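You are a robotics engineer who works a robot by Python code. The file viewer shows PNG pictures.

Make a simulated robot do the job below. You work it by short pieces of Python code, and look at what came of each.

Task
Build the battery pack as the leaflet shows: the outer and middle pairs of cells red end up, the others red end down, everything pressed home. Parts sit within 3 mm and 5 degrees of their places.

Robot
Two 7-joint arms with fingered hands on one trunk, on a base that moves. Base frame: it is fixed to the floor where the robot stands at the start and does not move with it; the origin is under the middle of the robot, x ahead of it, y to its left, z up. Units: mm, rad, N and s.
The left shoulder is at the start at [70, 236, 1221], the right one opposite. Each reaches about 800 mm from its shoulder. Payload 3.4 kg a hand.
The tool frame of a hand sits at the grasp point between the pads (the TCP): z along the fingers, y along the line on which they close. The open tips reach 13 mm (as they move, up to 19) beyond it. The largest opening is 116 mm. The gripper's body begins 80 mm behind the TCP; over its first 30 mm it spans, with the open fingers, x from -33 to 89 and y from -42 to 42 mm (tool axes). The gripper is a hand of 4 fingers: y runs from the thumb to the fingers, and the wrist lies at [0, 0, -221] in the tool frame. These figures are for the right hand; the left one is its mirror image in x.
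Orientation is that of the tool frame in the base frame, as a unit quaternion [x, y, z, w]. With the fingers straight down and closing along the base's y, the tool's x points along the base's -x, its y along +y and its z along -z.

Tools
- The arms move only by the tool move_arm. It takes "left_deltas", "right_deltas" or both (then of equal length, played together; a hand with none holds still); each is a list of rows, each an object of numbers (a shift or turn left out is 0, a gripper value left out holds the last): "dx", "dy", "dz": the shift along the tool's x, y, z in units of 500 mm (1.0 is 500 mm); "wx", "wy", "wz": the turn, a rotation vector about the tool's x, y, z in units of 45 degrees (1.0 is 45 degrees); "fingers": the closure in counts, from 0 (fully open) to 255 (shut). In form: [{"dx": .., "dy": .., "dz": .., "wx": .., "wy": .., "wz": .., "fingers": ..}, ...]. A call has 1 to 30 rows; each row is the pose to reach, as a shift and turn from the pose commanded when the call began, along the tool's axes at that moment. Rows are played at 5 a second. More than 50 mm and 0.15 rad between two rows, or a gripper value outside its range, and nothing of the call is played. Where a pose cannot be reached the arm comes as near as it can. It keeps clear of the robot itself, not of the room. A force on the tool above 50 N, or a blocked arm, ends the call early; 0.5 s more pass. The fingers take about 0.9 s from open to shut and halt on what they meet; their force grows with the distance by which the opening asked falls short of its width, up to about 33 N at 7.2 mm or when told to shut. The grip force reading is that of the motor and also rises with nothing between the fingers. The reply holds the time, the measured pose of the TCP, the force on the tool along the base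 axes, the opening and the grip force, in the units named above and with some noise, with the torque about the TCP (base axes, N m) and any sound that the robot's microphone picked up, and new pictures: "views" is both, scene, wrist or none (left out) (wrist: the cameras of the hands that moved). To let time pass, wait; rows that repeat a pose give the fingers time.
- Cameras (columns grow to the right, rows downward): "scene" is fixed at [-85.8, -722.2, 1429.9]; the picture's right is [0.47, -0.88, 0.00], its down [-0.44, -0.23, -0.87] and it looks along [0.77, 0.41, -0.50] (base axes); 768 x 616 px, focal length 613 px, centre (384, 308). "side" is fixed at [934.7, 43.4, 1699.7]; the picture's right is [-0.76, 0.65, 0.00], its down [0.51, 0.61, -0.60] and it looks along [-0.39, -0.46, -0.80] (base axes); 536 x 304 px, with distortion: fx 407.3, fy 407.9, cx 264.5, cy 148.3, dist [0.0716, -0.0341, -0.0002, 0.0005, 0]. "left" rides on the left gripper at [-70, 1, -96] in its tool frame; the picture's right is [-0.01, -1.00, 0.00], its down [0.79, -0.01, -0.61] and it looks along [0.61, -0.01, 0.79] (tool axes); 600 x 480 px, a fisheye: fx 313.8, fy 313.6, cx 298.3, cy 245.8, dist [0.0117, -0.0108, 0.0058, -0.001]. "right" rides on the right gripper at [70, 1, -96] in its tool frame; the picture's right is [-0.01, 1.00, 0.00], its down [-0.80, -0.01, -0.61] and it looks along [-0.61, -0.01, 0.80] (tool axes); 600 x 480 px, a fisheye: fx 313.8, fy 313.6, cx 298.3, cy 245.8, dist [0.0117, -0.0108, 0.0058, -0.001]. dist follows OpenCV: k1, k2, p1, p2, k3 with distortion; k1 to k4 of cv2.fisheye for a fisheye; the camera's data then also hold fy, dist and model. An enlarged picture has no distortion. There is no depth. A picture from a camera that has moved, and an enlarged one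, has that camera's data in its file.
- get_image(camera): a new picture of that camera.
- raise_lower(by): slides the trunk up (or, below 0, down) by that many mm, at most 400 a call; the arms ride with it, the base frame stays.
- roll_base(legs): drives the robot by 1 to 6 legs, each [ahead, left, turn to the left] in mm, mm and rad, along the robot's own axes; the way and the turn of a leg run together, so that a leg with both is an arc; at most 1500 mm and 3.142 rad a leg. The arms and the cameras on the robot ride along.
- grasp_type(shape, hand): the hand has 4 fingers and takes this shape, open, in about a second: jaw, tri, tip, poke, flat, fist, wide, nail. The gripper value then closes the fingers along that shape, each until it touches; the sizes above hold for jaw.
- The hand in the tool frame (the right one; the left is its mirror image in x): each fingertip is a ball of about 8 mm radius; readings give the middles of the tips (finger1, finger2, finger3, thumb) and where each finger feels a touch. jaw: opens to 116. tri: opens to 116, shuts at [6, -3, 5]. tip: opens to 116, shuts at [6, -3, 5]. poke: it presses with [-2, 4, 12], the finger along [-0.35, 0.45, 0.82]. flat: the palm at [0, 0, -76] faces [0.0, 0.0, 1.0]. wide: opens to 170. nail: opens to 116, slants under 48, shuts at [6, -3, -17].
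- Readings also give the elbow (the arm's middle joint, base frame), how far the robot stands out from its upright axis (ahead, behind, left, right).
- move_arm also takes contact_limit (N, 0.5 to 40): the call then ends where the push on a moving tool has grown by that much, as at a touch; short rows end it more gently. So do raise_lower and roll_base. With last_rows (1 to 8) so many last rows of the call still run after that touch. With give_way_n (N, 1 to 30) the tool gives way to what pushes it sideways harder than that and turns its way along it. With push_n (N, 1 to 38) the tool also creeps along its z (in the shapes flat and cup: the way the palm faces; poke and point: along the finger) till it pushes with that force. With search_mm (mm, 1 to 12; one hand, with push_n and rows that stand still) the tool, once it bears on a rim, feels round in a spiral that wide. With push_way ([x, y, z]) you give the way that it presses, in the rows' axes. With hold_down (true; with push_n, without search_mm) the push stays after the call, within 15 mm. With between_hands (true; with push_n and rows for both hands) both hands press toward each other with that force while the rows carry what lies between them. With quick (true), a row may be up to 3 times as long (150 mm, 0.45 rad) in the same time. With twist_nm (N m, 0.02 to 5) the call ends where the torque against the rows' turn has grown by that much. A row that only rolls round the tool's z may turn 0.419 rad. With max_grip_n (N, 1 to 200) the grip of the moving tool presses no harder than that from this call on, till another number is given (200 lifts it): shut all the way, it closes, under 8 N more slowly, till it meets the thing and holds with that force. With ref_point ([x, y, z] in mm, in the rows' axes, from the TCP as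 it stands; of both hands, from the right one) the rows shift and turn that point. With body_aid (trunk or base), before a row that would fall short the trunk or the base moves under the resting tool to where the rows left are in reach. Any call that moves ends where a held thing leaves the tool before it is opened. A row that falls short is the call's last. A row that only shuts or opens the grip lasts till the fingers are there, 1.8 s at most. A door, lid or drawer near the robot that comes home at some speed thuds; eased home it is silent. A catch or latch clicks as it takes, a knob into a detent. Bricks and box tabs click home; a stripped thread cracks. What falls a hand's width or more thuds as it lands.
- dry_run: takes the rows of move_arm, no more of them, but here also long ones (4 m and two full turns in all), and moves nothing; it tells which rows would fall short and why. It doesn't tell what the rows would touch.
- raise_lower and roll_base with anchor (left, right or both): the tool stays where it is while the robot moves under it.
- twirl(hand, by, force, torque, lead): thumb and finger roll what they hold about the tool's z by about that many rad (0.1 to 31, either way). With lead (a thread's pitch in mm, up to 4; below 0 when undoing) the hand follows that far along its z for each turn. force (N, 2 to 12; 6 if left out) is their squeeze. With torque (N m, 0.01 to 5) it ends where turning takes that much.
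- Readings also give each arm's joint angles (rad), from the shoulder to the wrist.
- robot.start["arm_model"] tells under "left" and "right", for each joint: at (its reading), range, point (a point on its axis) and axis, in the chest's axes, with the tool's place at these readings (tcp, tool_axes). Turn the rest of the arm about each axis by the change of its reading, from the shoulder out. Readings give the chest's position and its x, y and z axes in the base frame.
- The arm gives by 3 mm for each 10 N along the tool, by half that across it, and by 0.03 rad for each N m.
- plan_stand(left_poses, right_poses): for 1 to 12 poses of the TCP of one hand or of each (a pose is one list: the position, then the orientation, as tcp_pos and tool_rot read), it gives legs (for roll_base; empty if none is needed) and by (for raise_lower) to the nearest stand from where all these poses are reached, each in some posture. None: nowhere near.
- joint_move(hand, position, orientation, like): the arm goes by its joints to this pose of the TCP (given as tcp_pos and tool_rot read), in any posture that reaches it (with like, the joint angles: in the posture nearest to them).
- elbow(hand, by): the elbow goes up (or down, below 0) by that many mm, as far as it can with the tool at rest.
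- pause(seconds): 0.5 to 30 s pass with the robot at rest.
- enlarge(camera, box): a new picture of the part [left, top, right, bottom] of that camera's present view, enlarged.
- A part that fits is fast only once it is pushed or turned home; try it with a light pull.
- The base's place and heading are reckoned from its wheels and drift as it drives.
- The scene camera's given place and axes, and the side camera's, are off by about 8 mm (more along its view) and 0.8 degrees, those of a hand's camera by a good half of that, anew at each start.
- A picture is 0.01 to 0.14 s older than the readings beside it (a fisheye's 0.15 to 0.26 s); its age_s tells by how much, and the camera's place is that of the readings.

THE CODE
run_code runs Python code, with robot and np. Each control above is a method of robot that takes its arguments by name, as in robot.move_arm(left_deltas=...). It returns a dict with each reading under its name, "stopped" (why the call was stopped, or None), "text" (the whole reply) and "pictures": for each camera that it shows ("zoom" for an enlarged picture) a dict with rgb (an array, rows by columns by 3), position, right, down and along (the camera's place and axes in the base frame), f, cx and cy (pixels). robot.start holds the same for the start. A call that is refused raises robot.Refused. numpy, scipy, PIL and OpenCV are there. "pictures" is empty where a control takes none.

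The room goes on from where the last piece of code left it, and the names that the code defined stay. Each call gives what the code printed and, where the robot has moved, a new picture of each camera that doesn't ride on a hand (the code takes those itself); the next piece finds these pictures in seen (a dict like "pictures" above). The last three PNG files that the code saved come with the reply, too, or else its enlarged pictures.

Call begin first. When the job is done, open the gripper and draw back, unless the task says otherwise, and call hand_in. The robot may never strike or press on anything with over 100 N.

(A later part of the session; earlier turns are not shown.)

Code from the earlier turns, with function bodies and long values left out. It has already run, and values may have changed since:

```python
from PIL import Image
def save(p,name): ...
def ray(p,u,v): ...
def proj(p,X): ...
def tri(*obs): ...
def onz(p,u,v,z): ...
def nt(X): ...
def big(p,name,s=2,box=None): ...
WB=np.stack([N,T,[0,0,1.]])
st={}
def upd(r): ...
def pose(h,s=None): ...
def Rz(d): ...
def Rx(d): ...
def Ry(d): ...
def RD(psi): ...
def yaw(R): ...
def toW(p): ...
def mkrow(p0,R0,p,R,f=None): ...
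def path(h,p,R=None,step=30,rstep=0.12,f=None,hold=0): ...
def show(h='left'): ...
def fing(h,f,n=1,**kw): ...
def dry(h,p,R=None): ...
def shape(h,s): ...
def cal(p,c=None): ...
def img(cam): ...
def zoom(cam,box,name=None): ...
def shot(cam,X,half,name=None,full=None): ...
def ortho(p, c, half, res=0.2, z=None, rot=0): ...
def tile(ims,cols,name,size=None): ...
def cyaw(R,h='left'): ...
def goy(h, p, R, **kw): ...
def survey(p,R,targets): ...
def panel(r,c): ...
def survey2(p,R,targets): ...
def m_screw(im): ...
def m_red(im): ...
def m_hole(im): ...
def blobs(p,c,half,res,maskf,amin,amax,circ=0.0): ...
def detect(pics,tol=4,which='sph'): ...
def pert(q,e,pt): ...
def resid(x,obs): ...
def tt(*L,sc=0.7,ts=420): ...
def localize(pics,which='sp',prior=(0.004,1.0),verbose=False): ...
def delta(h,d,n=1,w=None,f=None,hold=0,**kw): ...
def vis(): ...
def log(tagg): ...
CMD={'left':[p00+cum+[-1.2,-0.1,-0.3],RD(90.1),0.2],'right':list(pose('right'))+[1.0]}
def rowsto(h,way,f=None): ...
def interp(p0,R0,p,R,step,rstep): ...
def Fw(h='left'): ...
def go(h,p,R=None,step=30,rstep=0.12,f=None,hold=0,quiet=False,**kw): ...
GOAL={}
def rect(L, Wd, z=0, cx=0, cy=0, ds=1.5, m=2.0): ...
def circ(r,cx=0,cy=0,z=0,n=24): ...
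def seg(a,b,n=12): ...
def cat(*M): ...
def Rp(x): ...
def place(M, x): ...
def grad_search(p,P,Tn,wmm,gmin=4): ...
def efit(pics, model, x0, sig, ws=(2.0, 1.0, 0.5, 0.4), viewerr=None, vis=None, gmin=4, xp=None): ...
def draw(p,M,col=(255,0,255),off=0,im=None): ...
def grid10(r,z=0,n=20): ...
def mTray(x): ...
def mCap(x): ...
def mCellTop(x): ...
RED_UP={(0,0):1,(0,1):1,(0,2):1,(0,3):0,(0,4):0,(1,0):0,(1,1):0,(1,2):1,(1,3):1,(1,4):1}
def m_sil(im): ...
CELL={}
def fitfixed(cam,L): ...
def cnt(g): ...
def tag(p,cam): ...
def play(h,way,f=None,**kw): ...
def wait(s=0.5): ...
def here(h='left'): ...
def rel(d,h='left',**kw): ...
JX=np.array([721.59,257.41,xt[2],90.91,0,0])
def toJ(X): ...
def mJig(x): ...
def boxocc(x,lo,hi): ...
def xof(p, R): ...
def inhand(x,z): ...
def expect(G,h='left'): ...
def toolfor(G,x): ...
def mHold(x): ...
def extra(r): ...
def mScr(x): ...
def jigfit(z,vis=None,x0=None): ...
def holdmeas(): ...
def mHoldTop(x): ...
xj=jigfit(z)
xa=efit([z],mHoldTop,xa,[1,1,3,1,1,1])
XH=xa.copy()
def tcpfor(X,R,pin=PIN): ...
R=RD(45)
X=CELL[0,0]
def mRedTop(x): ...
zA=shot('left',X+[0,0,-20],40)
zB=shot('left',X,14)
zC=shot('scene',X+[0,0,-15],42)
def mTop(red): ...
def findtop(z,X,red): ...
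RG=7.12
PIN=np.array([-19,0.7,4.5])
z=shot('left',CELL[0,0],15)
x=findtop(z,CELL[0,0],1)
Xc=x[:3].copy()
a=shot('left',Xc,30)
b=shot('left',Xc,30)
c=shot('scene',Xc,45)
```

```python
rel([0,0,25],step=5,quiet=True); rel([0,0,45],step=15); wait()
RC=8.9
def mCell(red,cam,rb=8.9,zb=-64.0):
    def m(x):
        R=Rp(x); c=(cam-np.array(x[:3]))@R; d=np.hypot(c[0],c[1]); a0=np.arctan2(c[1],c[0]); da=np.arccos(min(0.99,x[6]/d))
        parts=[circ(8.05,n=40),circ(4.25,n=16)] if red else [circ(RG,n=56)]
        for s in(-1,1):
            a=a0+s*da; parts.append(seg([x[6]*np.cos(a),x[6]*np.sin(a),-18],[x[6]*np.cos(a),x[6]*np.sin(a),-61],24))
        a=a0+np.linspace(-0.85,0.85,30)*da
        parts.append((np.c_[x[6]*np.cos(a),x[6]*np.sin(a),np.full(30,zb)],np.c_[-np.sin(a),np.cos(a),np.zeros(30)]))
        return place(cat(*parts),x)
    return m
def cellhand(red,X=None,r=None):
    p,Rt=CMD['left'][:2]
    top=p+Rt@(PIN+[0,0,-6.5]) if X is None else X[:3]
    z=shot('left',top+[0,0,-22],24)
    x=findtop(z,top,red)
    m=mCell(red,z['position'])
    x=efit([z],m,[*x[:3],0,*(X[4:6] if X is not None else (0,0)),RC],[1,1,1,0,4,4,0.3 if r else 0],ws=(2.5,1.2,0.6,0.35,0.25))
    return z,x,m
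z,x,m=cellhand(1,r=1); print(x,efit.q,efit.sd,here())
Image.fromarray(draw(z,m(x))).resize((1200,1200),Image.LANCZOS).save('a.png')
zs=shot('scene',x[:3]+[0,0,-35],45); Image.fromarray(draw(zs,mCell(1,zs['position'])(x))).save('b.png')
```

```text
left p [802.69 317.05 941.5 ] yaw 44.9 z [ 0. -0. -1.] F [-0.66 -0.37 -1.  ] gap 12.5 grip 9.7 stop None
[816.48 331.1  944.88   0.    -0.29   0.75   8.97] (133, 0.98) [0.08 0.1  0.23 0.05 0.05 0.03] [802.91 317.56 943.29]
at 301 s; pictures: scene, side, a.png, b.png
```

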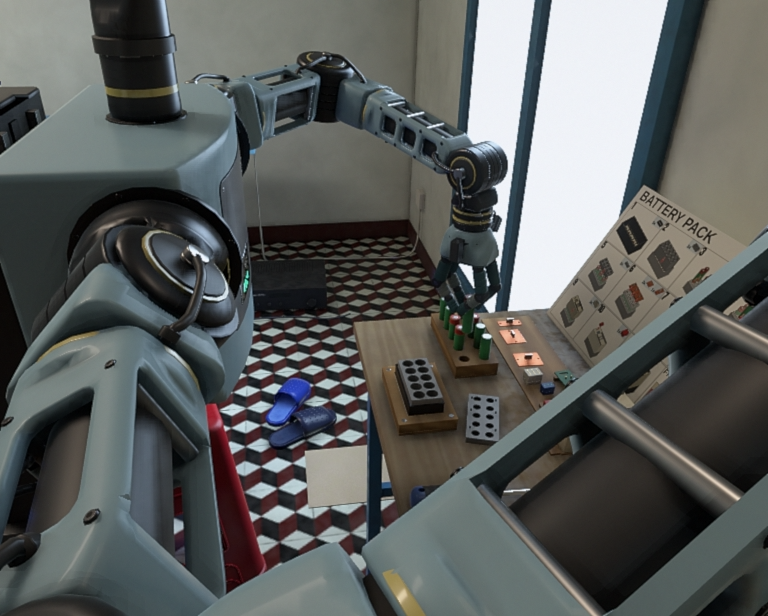

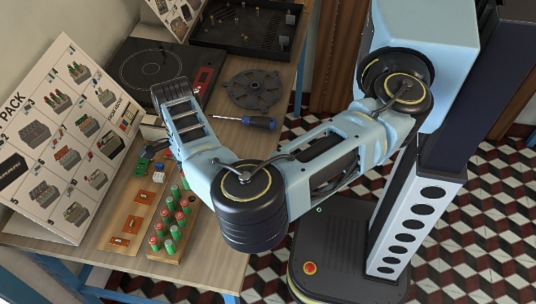

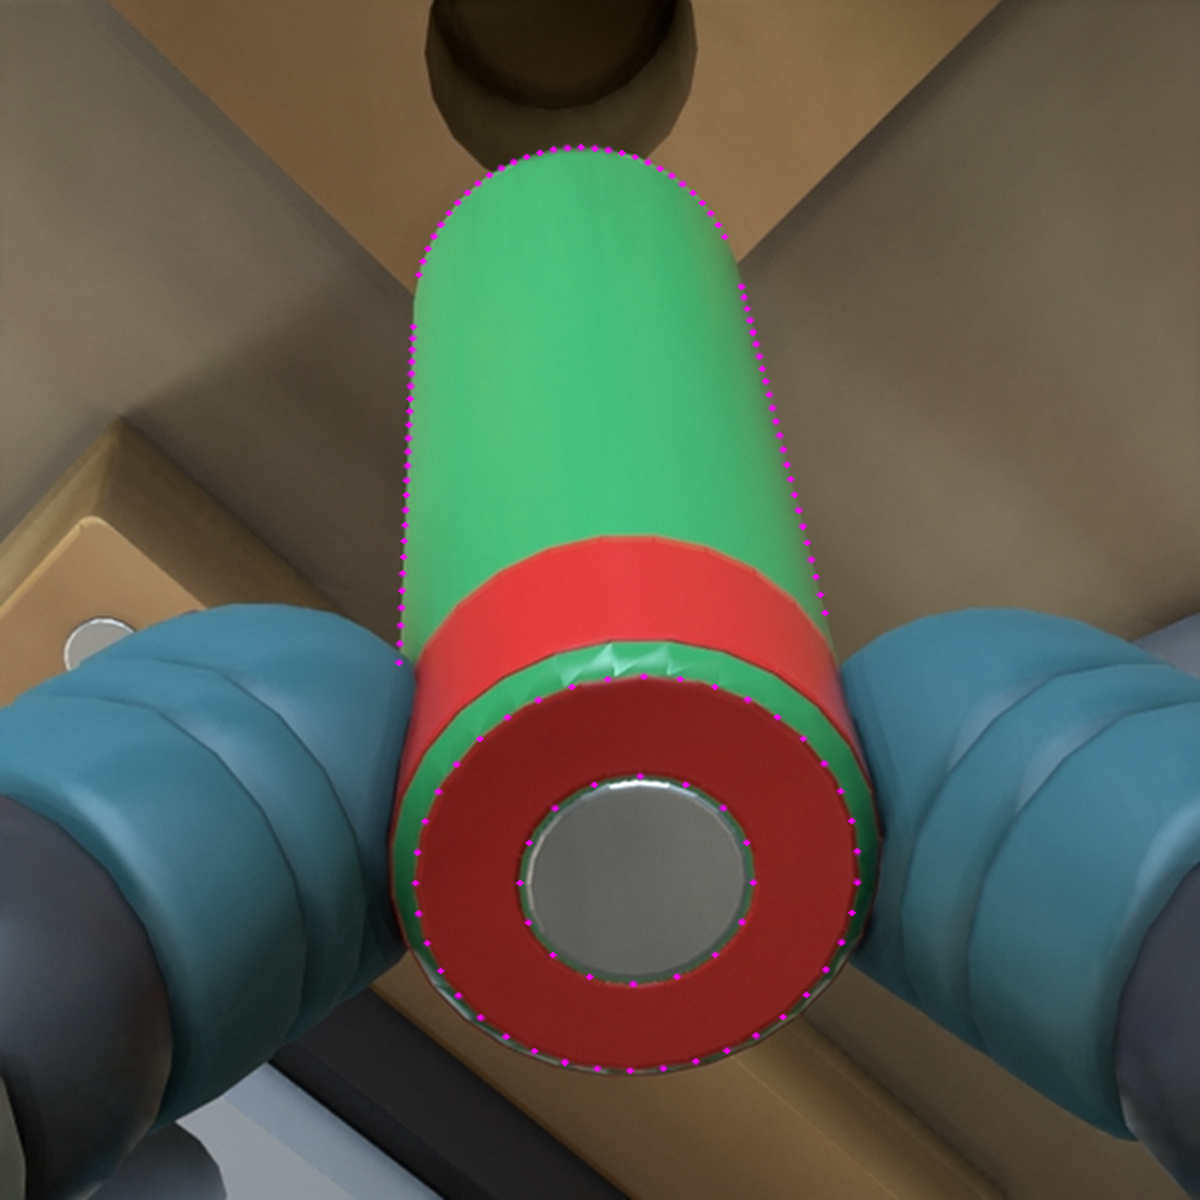

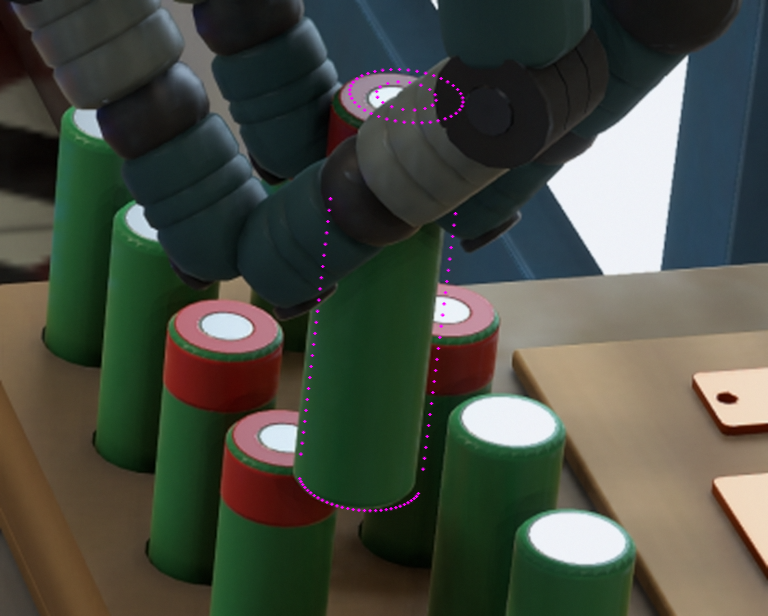

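```python
RC=8.97
def fingerspheres(h='left'):
    p,R=CMD[h][:2]; S=[]
    for tp in st[h+'_fingertips']:
        tp=np.array(tp); s=np.sign(tp[1]); b=np.array([tp[0],30*s,-76.]); d=tp-b; D=min(np.linalg.norm(d),91); u=d/np.linalg.norm(d)
        a=(51**2-40.4**2+D*D)/(2*D); hh=np.sqrt(max(0,51**2-a*a)); nrm=np.array([0,u[2],-u[1]])*s
        k=b+a*u+hh*nrm
        for t in np.linspace(0,1,7): S.append((p+R@(tp+(k-tp)*t),10.5+t))
        for t in np.linspace(0.15,1,6): S.append((p+R@(k+(b-k)*t),12.5))
    return S
def cellspheres(x,z0=0,z1=-65): return [(x[:3]+Rp(x)@[0,0,t],10.2) for t in np.linspace(z0-2,z1+2,16)]
def sphocc(S):
    Cn=np.array([s[0] for s in S]); Rr=np.array([s[1] for s in S])
    def vis(p,P):
        o=p['position']; d=P-o; L=np.linalg.norm(d,axis=1); d=d/L[:,None]
        t=(Cn-o)@d.T; dist2=((Cn-o)**2).sum(1)[:,None]-t*t
        return ~((dist2<Rr[:,None]**2)&(t<L[None,:])&(t>0)).any(0)
    return vis
def holexy(x,i,j): return np.array(x[:3])+Rp(x)@[20*i,10*j,0]
PLACED=[]
def mHoldV(x): return place(cat(rect(102.47,46.88),*[circ(9.02,20*i,10*j,0,32) for i in range(-2,3) for j in(-1,1) if (i,j) not in [q[:2] for q in PLACED]]),x)
def both(*vs): return lambda p,P: np.all([v(p,P) for v in vs],0)
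def holderfit(z,S):
    for q in PLACED: S=S+cellspheres(np.r_[holexy(XH,*q[:2])+[0,0,26],0,0,0],0,-24)
    v=sphocc(S); best=None
    x=efit([z],mHoldV,XH+np.r_[OFF,0,0,0],[2,2,1.5,0.7,0,0],ws=(2.0,1.2,0.6,0.4),vis=v,gmin=3)
    return x,v
OFF=np.array([-1,-1,0.])
def cellalign(red,i,j,Xe):
    z,x,m=cellhand(red,Xe); q1=efit.q
    zh=shot('left',XH[:3]*0.4+holexy(XH,i,j)*0.6,56); 
    xh_,v=holderfit(zh,fingerspheres()+cellspheres(x)); q2=efit.q
    bot=x[:3]+Rp(x)@[0,0,-65]; e=holexy(xh_,i,j)-bot
    print('cell',x[:3],x[4:6],q1,'holder',xh_[:4],q2,'err',e)
    M=mHoldV(xh_); ok=v(zh,M[0]); im=draw(zh,(M[0][ok],)); im=draw(zh,m(x),(255,255,0),im=im)
    return x,xh_,e,z,im
Gc=inhand(x,z)
def cellgoal(Gc,bot,R=None):
    R=GOAL['left'] if R is None else R
    return np.array(bot)-R@(Gc[0]+Gc[1]@[0,0,-65])
i,j=-2,1
go('left',cellgoal(Gc,holexy(XH,i,j)+OFF+[0,0,32]),quiet=True)
go('left',cellgoal(Gc,holexy(XH,i,j)+OFF+[0,0,5]),step=10); wait()
x,xh_,e,z,im=cellalign(1,i,j,np.r_[expect(Gc),RC])
Image.fromarray(im).resize((1200,1200),Image.LANCZOS).save('a.png'); shot('scene',holexy(XH,i,j)+[0,0,10],42,'b.png')
```

```text
left p [697.93 201.27 917.4 ] yaw 44.9 z [ 0. -0. -1.] F [-0.56  0.43 -0.8 ] gap 12.5 grip 9.5 stop None
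cell [713.24 215.65 918.64] [-0.36  0.68] (133, 0.92) holder [721.66 256.48 848.58  91.07] (339, 0.88) err [-0.05  1.07 -5.07]
at 304 s; pictures: scene, side, a.png, b.png
```

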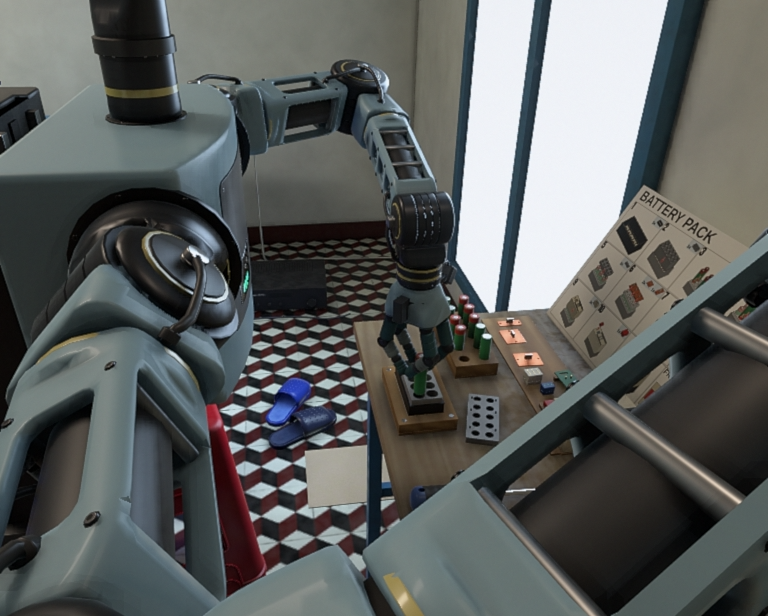

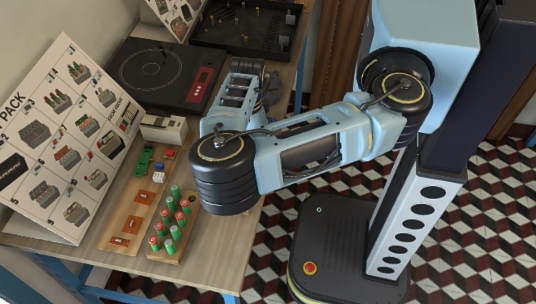

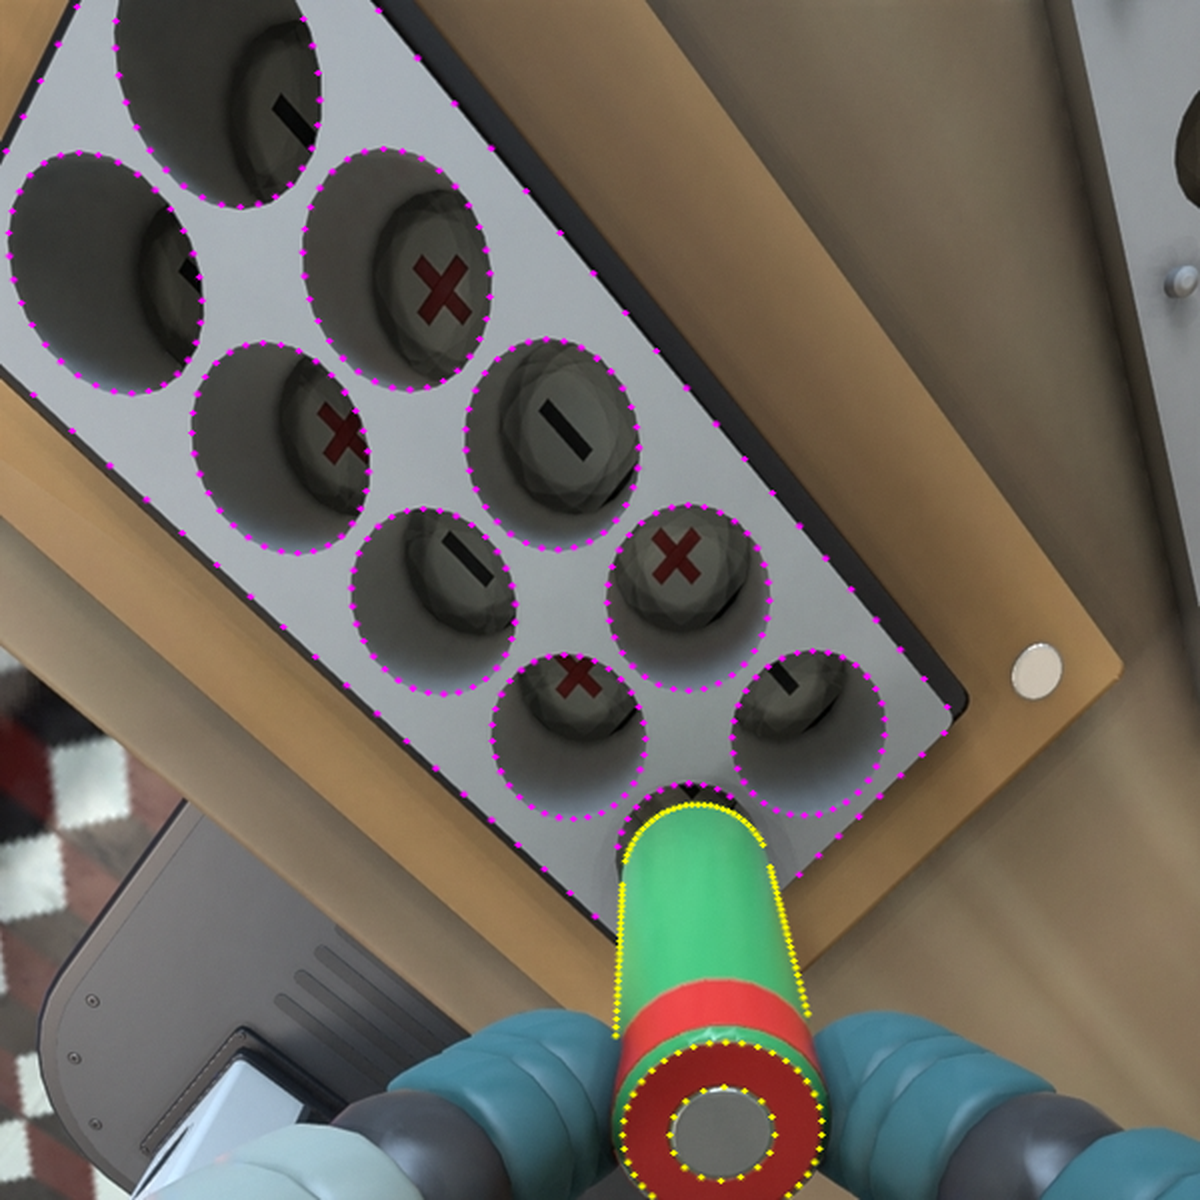

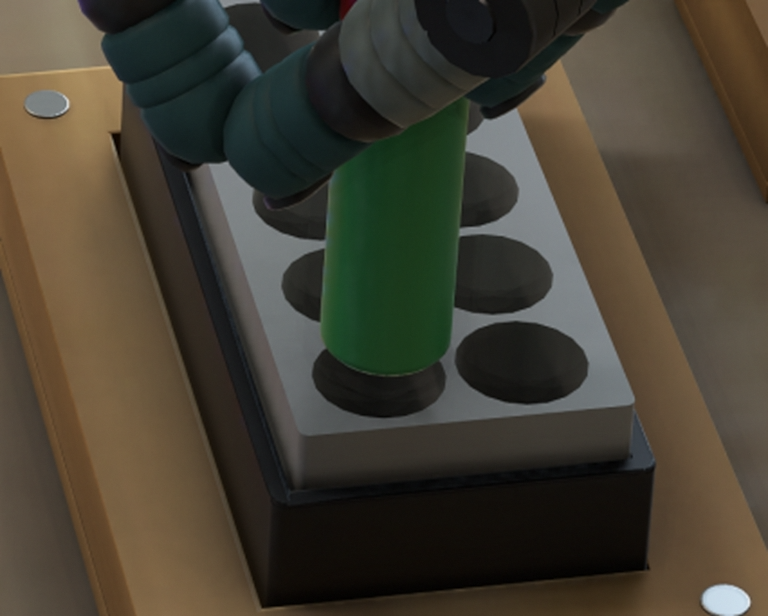

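```python
rel([e[0],e[1],e[2]+2.0]); wait()
x,xh_,e,z,im=cellalign(1,i,j,np.r_[expect(Gc),RC])
r=rel([e[0],e[1],-8],step=1.2,contact_limit=3); wait(); show()
x,xh_,e,z,im=cellalign(1,i,j,np.r_[expect(Gc),RC])
Image.fromarray(im).resize((1200,1200),Image.LANCZOS).save('a.png'); shot('scene',holexy(XH,i,j)+[0,0,10],42,'b.png')
```

```text
left p [698.7  202.44 914.7 ] yaw 44.9 z [ 0. -0. -1.] F [-0.56  0.43 -0.1 ] gap 12.5 grip 9.7 stop None
cell [713.21 216.71 915.6 ] [-0.34  0.65] (133, 0.95) holder [721.41 256.31 848.96  91.01] (322, 0.88) err [-0.36 -0.19 -1.65]
   >> stopped in row 6 (left hand): the force on the tool changed by as much as was asked; the commanded pose now lies on the row's line, as far along as the tool got
left p [699.42 201.9  910.1 ] yaw 44.9 z [ 0. -0. -1.] F [0.42 0.06 0.8 ] gap 12.5 grip 10.4 stop stopped in row 6 (left hand): the force on the tool changed by as much as was asked; the commanded pose now lies on the row's line, as far along as the tool got
left p [699.36 201.82 910.1 ] yaw 44.9 z [ 0. -0. -1.] F [ 0.59 -0.71  1.8 ] gap 12.5 grip 9.5 stop None
cell [713.07 216.59 912.18] [-0.38  0.79] (134, 0.92) holder [721.55 255.42 848.79  91.02] (329, 0.9) err [ 0.1  -0.9   1.59]
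at 307 s; pictures: scene, side, a.png, b.png
```

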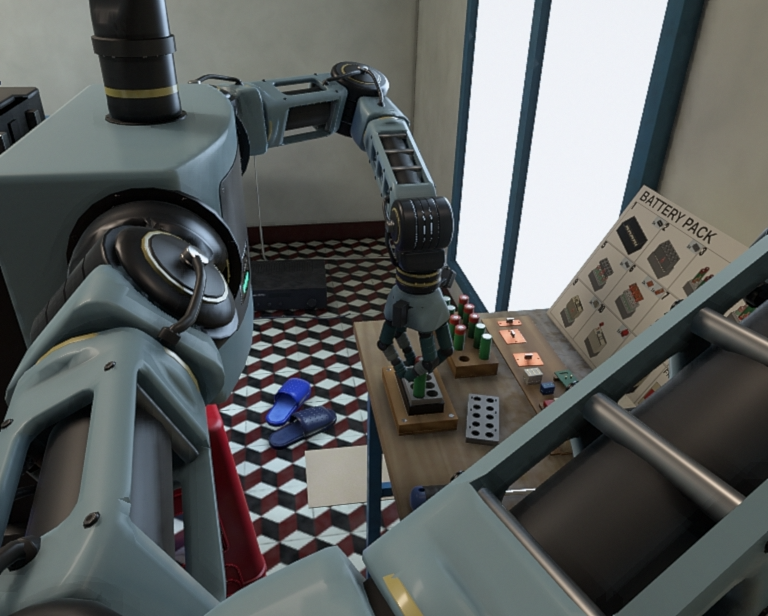

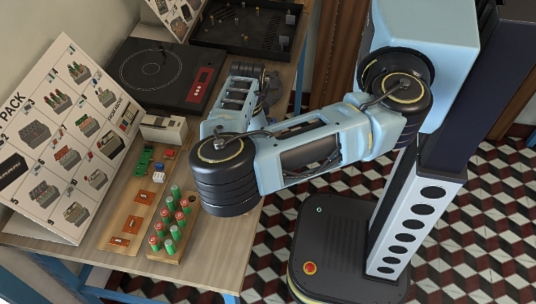

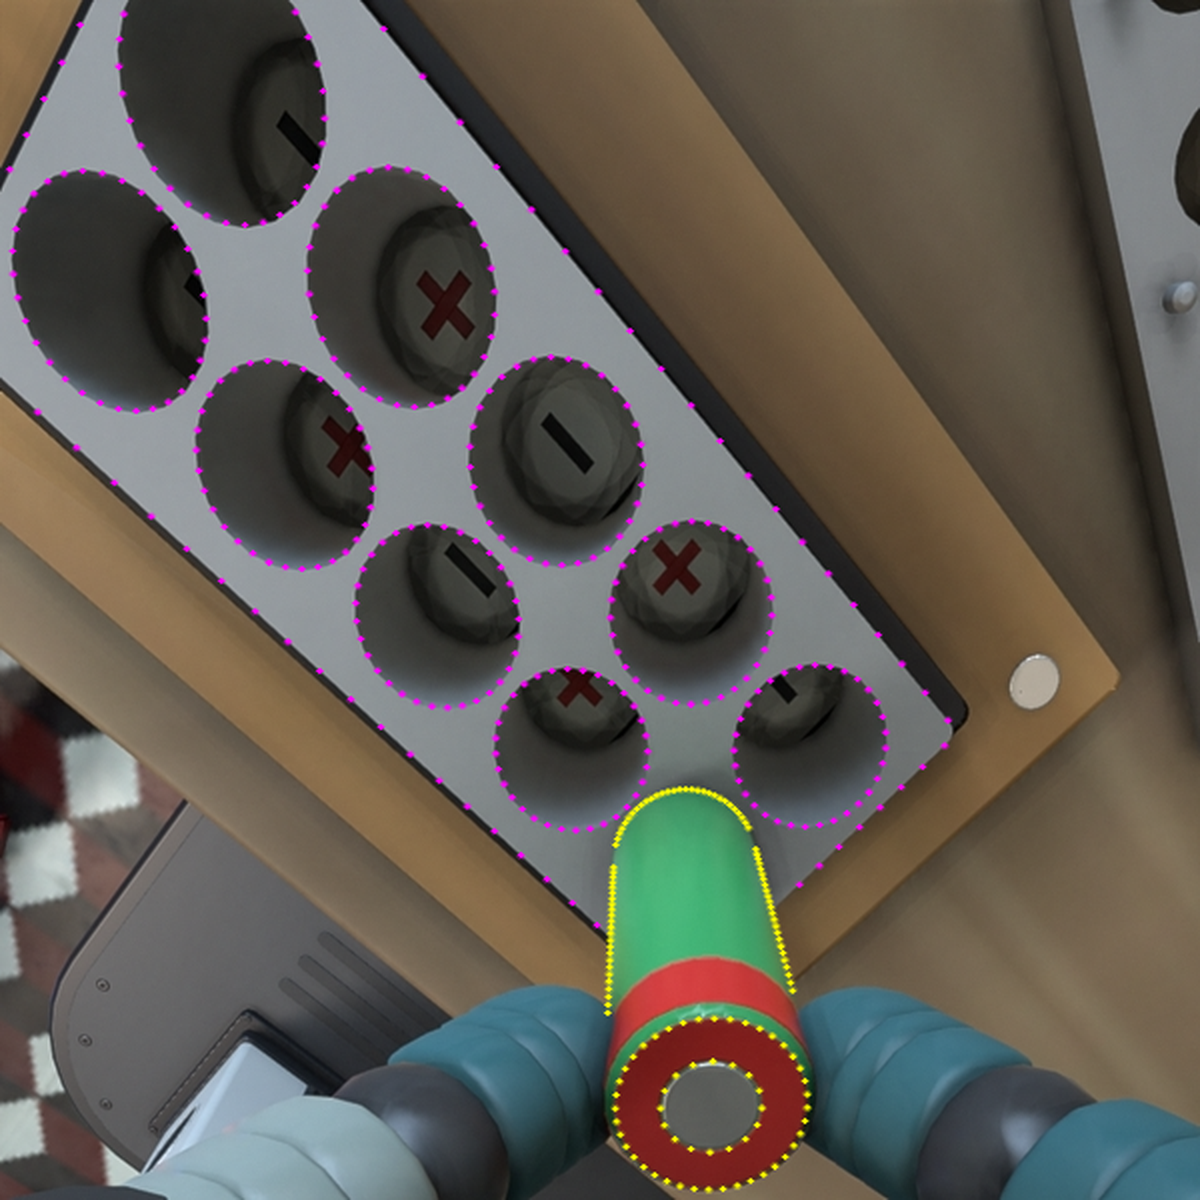

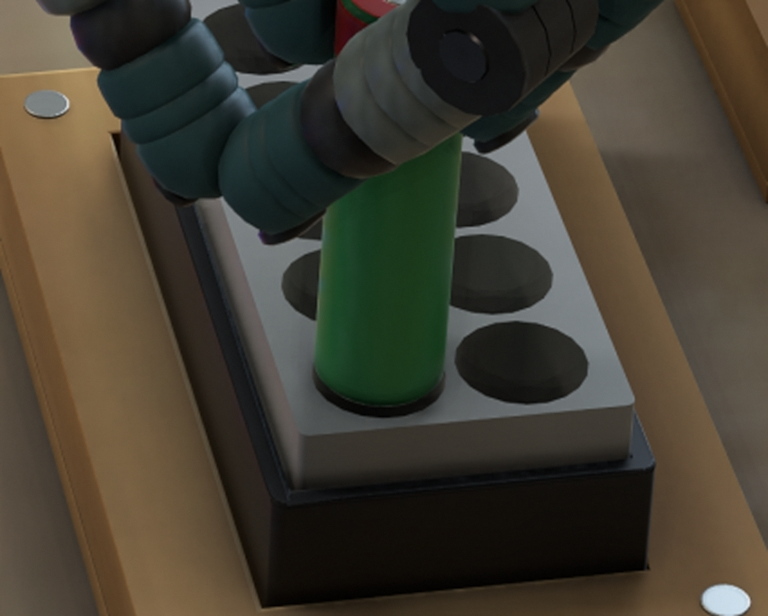

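```python
rel([e[0],e[1],2.0]); wait()
x,xh_,e,z,im=cellalign(1,i,j,np.r_[expect(Gc),RC]); a=shot('scene',holexy(XH,i,j),20)
rel([e[0],e[1],-3.5],step=1.8,hold=2); print(WB@np.array(st['left_mean force']))
x,xh_,e,z,im=cellalign(1,i,j,np.r_[expect(Gc),RC]); b=shot('scene',holexy(XH,i,j),20)
tile([a,b],2,'b.png'); shot('left',holexy(XH,i,j)+[0,0,5],18,'a.png')
```

```text
left p [699.13 203.   912.7 ] yaw 44.9 z [ 0. -0. -1.] F [0.41 0.7  0.1 ] gap 12.5 grip 10.1 stop None
cell [713.14 215.73 913.94] [-0.46  0.71] (133, 0.93) holder [721.61 255.33 849.3   91.04] (329, 0.89) err [ 0.   -0.05  0.35]
left p [699.74 201.65 908.9 ] yaw 44.9 z [ 0. -0. -1.] F [-0.6   0.21 -1.4 ] gap 12.5 grip 9.7 stop None
[ 0.28 -0.25 -0.83]
cell [713.21 215.77 910.64] [-0.68  1.13] (134, 0.85) holder [721.32 255.53 848.79  91.02] (328, 0.9) err [0.11 0.36 3.12]
at 309 s; pictures: scene, side, b.png, a.png
```

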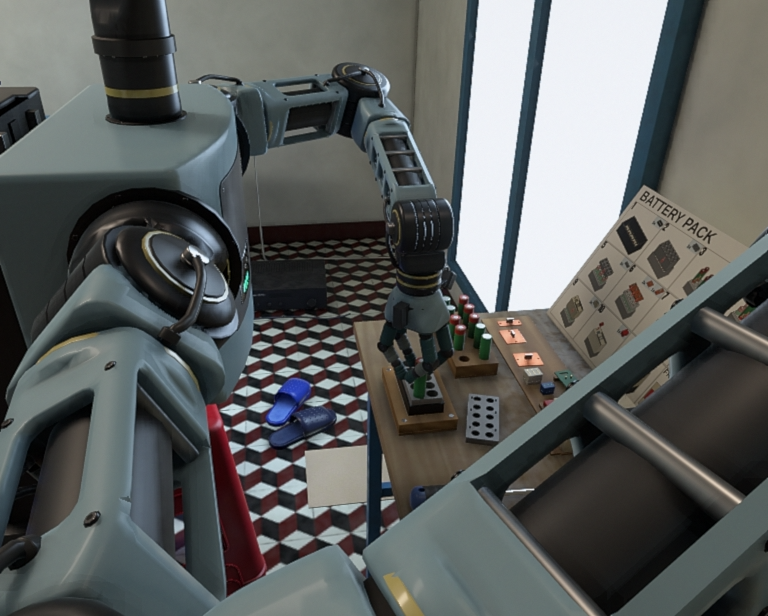

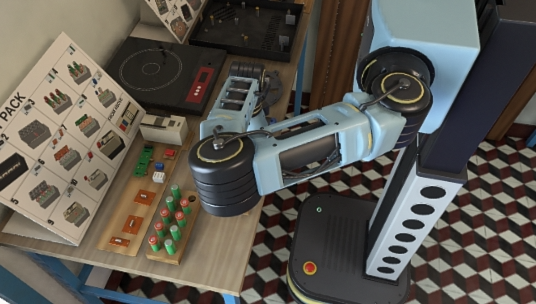

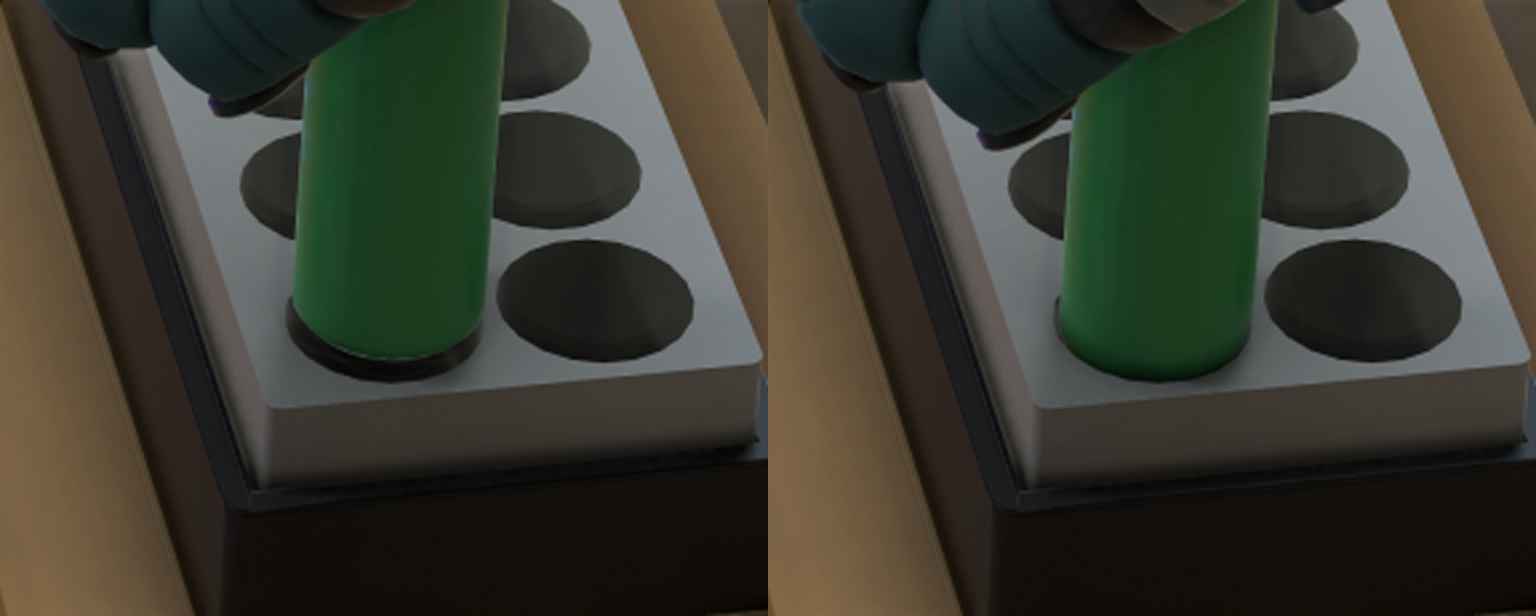

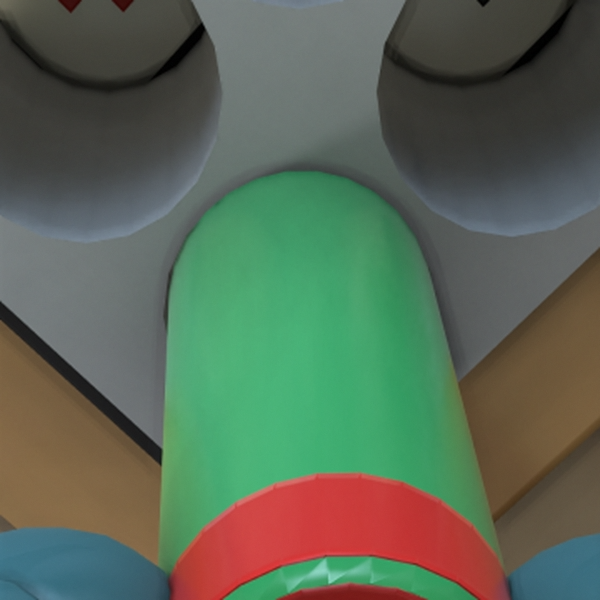

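```python
r=rel([-0.5,-0.2,-14],step=2,contact_limit=5)
for k in range(8):
    if r['stopped']: break
    r=rel([0,0,-4],step=2,contact_limit=5)
wait(); show(); print(here())
shot('scene',holexy(XH,i,j)+[0,0,10],42,'b.png'); shot('left',holexy(XH,i,j)+[0,0,15],50,'a.png')
```

```text
left p [698.1  202.65 895.9 ] yaw 44.9 z [ 0. -0. -1.] F [ 0.06 -0.42 -0.6 ] gap 12.5 grip 10.5 stop None
left p [698.03 201.57 889.9 ] yaw 44.9 z [ 0. -0. -1.] F [ 0.54  0.21 -1.  ] gap 12.5 grip 9.7 stop None
left p [697.19 201.46 886.4 ] yaw 44.9 z [ 0. -0. -1.] F [ 0.96  0.27 -0.8 ] gap 12.5 grip 9.6 stop None
left p [697.99 200.85 882.3 ] yaw 44.9 z [ 0. -0. -1.] F [ 0.07 -0.56  0.5 ] gap 12.5 grip 10.2 stop None
left p [698.75 201.02 878.3 ] yaw 44.9 z [ 0. -0. -1.] F [ 0.57  0.57 -0.7 ] gap 12.5 grip 10.1 stop None
left p [698.56 202.43 875.3 ] yaw 44.9 z [ 0. -0. -1.] F [-0.52 -0.36 -0.5 ] gap 12.5 grip 10.0 stop None
left p [698.17 201.59 871.7 ] yaw 44.9 z [ 0. -0. -1.] F [ 0.32 -0.24  0.5 ] gap 12.5 grip 10.0 stop None
   >> stopped in row 2 (left hand): the force on the tool changed by as much as was asked; the commanded pose now lies on the row's line, as far along as the tool got
left p [698.82 201.6  869.6 ] yaw 44.9 z [ 0. -0. -1.] F [-0.26 -0.18  1.7 ] gap 13.6 grip 10.6 stop stopped in row 2 (left hand): the force on the tool changed by as much as was asked; the commanded pose now lies on the row's line, as far along as the tool got
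left p [698.74 201.66 869.6 ] yaw 44.9 z [ 0. -0. -1.] F [-0.  -0.5  1.8] gap 13.6 grip 9.9 stop None
[698.96 201.9  869.6 ]
at 318 s; pictures: scene, side, b.png, a.png
```

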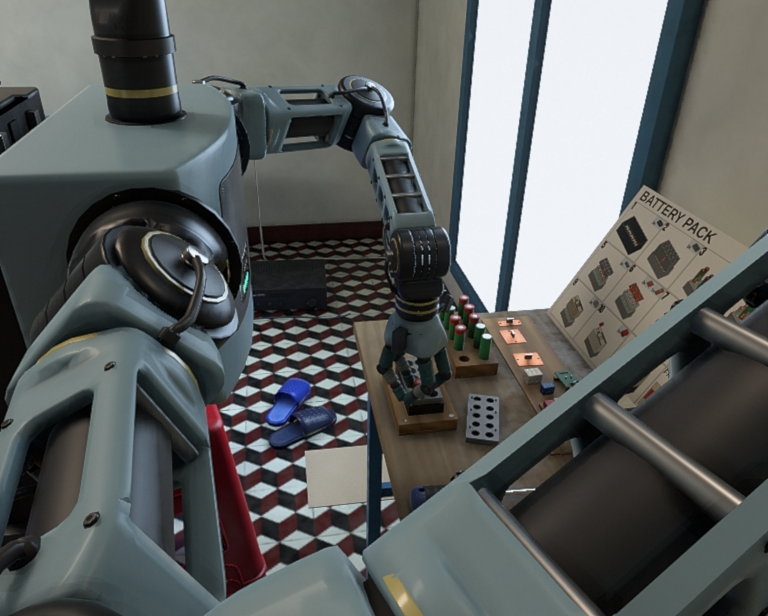

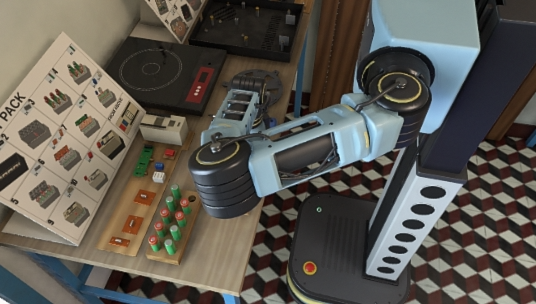

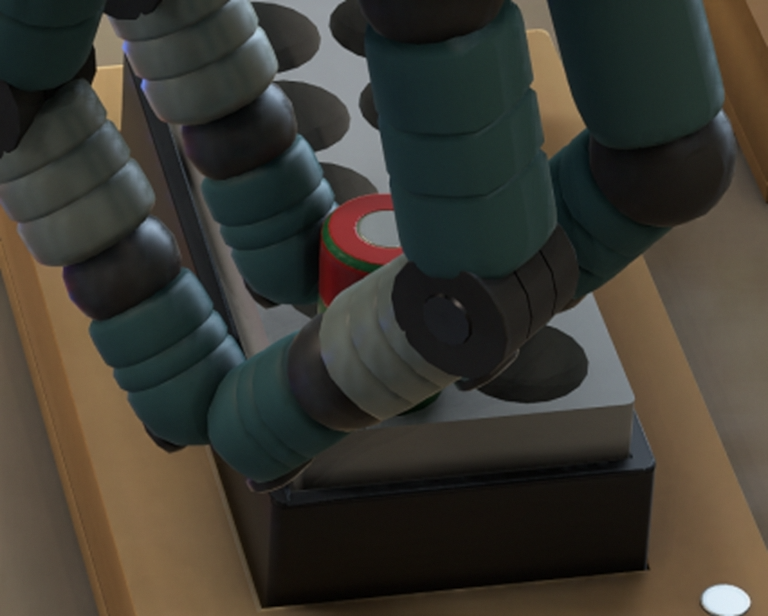

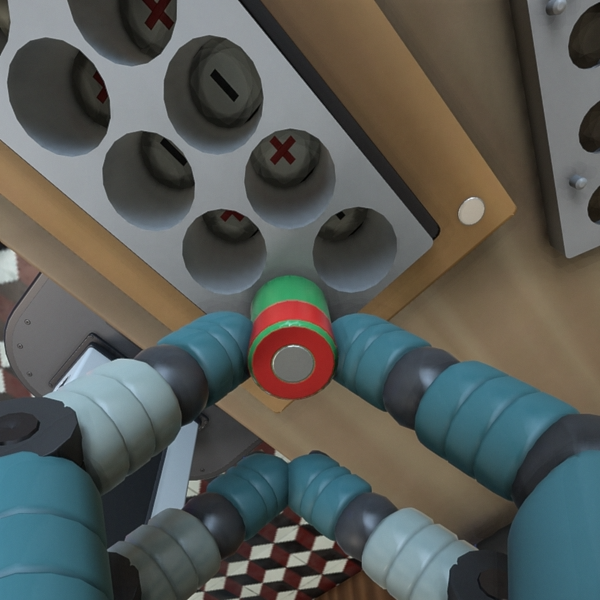

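```python
fing('left',cnt(26)); rel([0,0,25],step=6); wait()
PLACED.append((i,j,1))
def seatcheck(i,j,red):
    zh=shot('left',XH[:3]*0.4+holexy(XH,i,j)*0.6,60); xh_,v=holderfit(zh,fingerspheres()); q=efit.q
    top=holexy(xh_,i,j)+[0,0,25]; z=shot('left',top,14)
    b=blobs(z,list(top),11,0.1,m_sil,35,200,0.8); X0=min(b,key=lambda b:np.linalg.norm(b[0]-top))[0] if b else top
    x=efit([z],mTop(red),[*X0,0,0,0],[2,2,3,0,0,0],ws=(0.8,0.35,0.25))
    print('holder',xh_[:4],q,'cell top rel. hole',x[:3]-holexy(xh_,i,j),efit.q); return xh_,x,zh
xh_,x,zh=seatcheck(i,j,1)
a=shot('scene',holexy(XH,i,j)+[0,0,15],25)
fing('left',255,max_grip_n=200)
R=GOAL['left']; go('left',tcpfor(x[:3]+[0,0,14],R))
r=rel([0,0,-8],step=1.5,contact_limit=3)
for k in range(4):
    r=rel([0,0,-2],step=1,hold=2,quiet=True); print(here(),pose('left')[0],WB@np.array(st['left_mean force']),st['left_fingertips'])
    if st['left_mean force'][2]>18: break
rel([0,0,18],step=4); fing('left',cnt(26)); wait()
xh_,x,zh=seatcheck(i,j,1)
b=shot('scene',holexy(XH,i,j)+[0,0,15],25); tile([a,b],2,'b.png')
```

```text
left p [698.27 201.39 894.2 ] yaw 44.9 z [ 0. -0. -1.] F [ 0.12  0.16 -0.1 ] gap 24.7 grip 0.0 stop None
holder [721.7  255.7  848.46  91.09] (331, 0.9) cell top rel. hole [ 0.35 -0.21 24.52] (72, 0.96)
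left p [697.65 203.37 892.3 ] yaw 44.9 z [ 0. -0. -1.] F [ 0.31 -0.74 -0.3 ] gap 0.0 grip 32.2 stop None
   >> stopped in row 5 (left hand): the force on the tool changed by as much as was asked; the commanded pose now lies on the row's line, as far along as the tool got
left p [698.57 201.29 888.1 ] yaw 44.9 z [ 0. -0. -1.] F [ 0.02 -0.14  1.2 ] gap 0.0 grip 33.0 stop stopped in row 5 (left hand): the force on the tool changed by as much as was asked; the commanded pose now lies on the row's line, as far along as the tool got
[699.38 201.88 886.1 ] [698.43 200.77 887.9 ] [0.2  1.27 5.98] [[-19.0, 6.4, 5.4], [18.8, 4.6, 3.9], [19.3, -4.5, 4.4], [-20.0, -3.0, 3.4]]
[699.38 201.88 884.1 ] [698.41 200.91 887.8 ] [-0.08  0.84  9.1 ] [[-19.0, 6.4, 5.4], [18.8, 4.6, 3.9], [19.3, -4.5, 4.4], [-20.0, -3.0, 3.4]]
[699.38 201.88 882.1 ] [698.25 201.03 888.1 ] [-0.55  1.29 14.01] [[-18.9, 6.4, 4.1], [18.8, 4.6, 3.9], [19.3, -4.5, 4.4], [-20.0, -3.0, 3.4]]
[699.38 201.88 880.1 ] [698.19 200.95 887.8 ] [-1.94  3.08 19.82] [[-18.9, 6.4, 4.1], [18.8, 4.6, 3.9], [19.3, -4.5, 4.4], [-20.0, -3.0, 3.4]]
left p [699.96 201.61 899.  ] yaw 44.9 z [ 0.  0. -1.] F [ 0.52 -0.14  0.1 ] gap 0.0 grip 33.3 stop None
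holder [721.19 255.65 848.68  91.04] (331, 0.89) cell top rel. hole [ 0.32 -0.27 24.46] (72, 0.94)
at 332 s; pictures: scene, side, b.png
```

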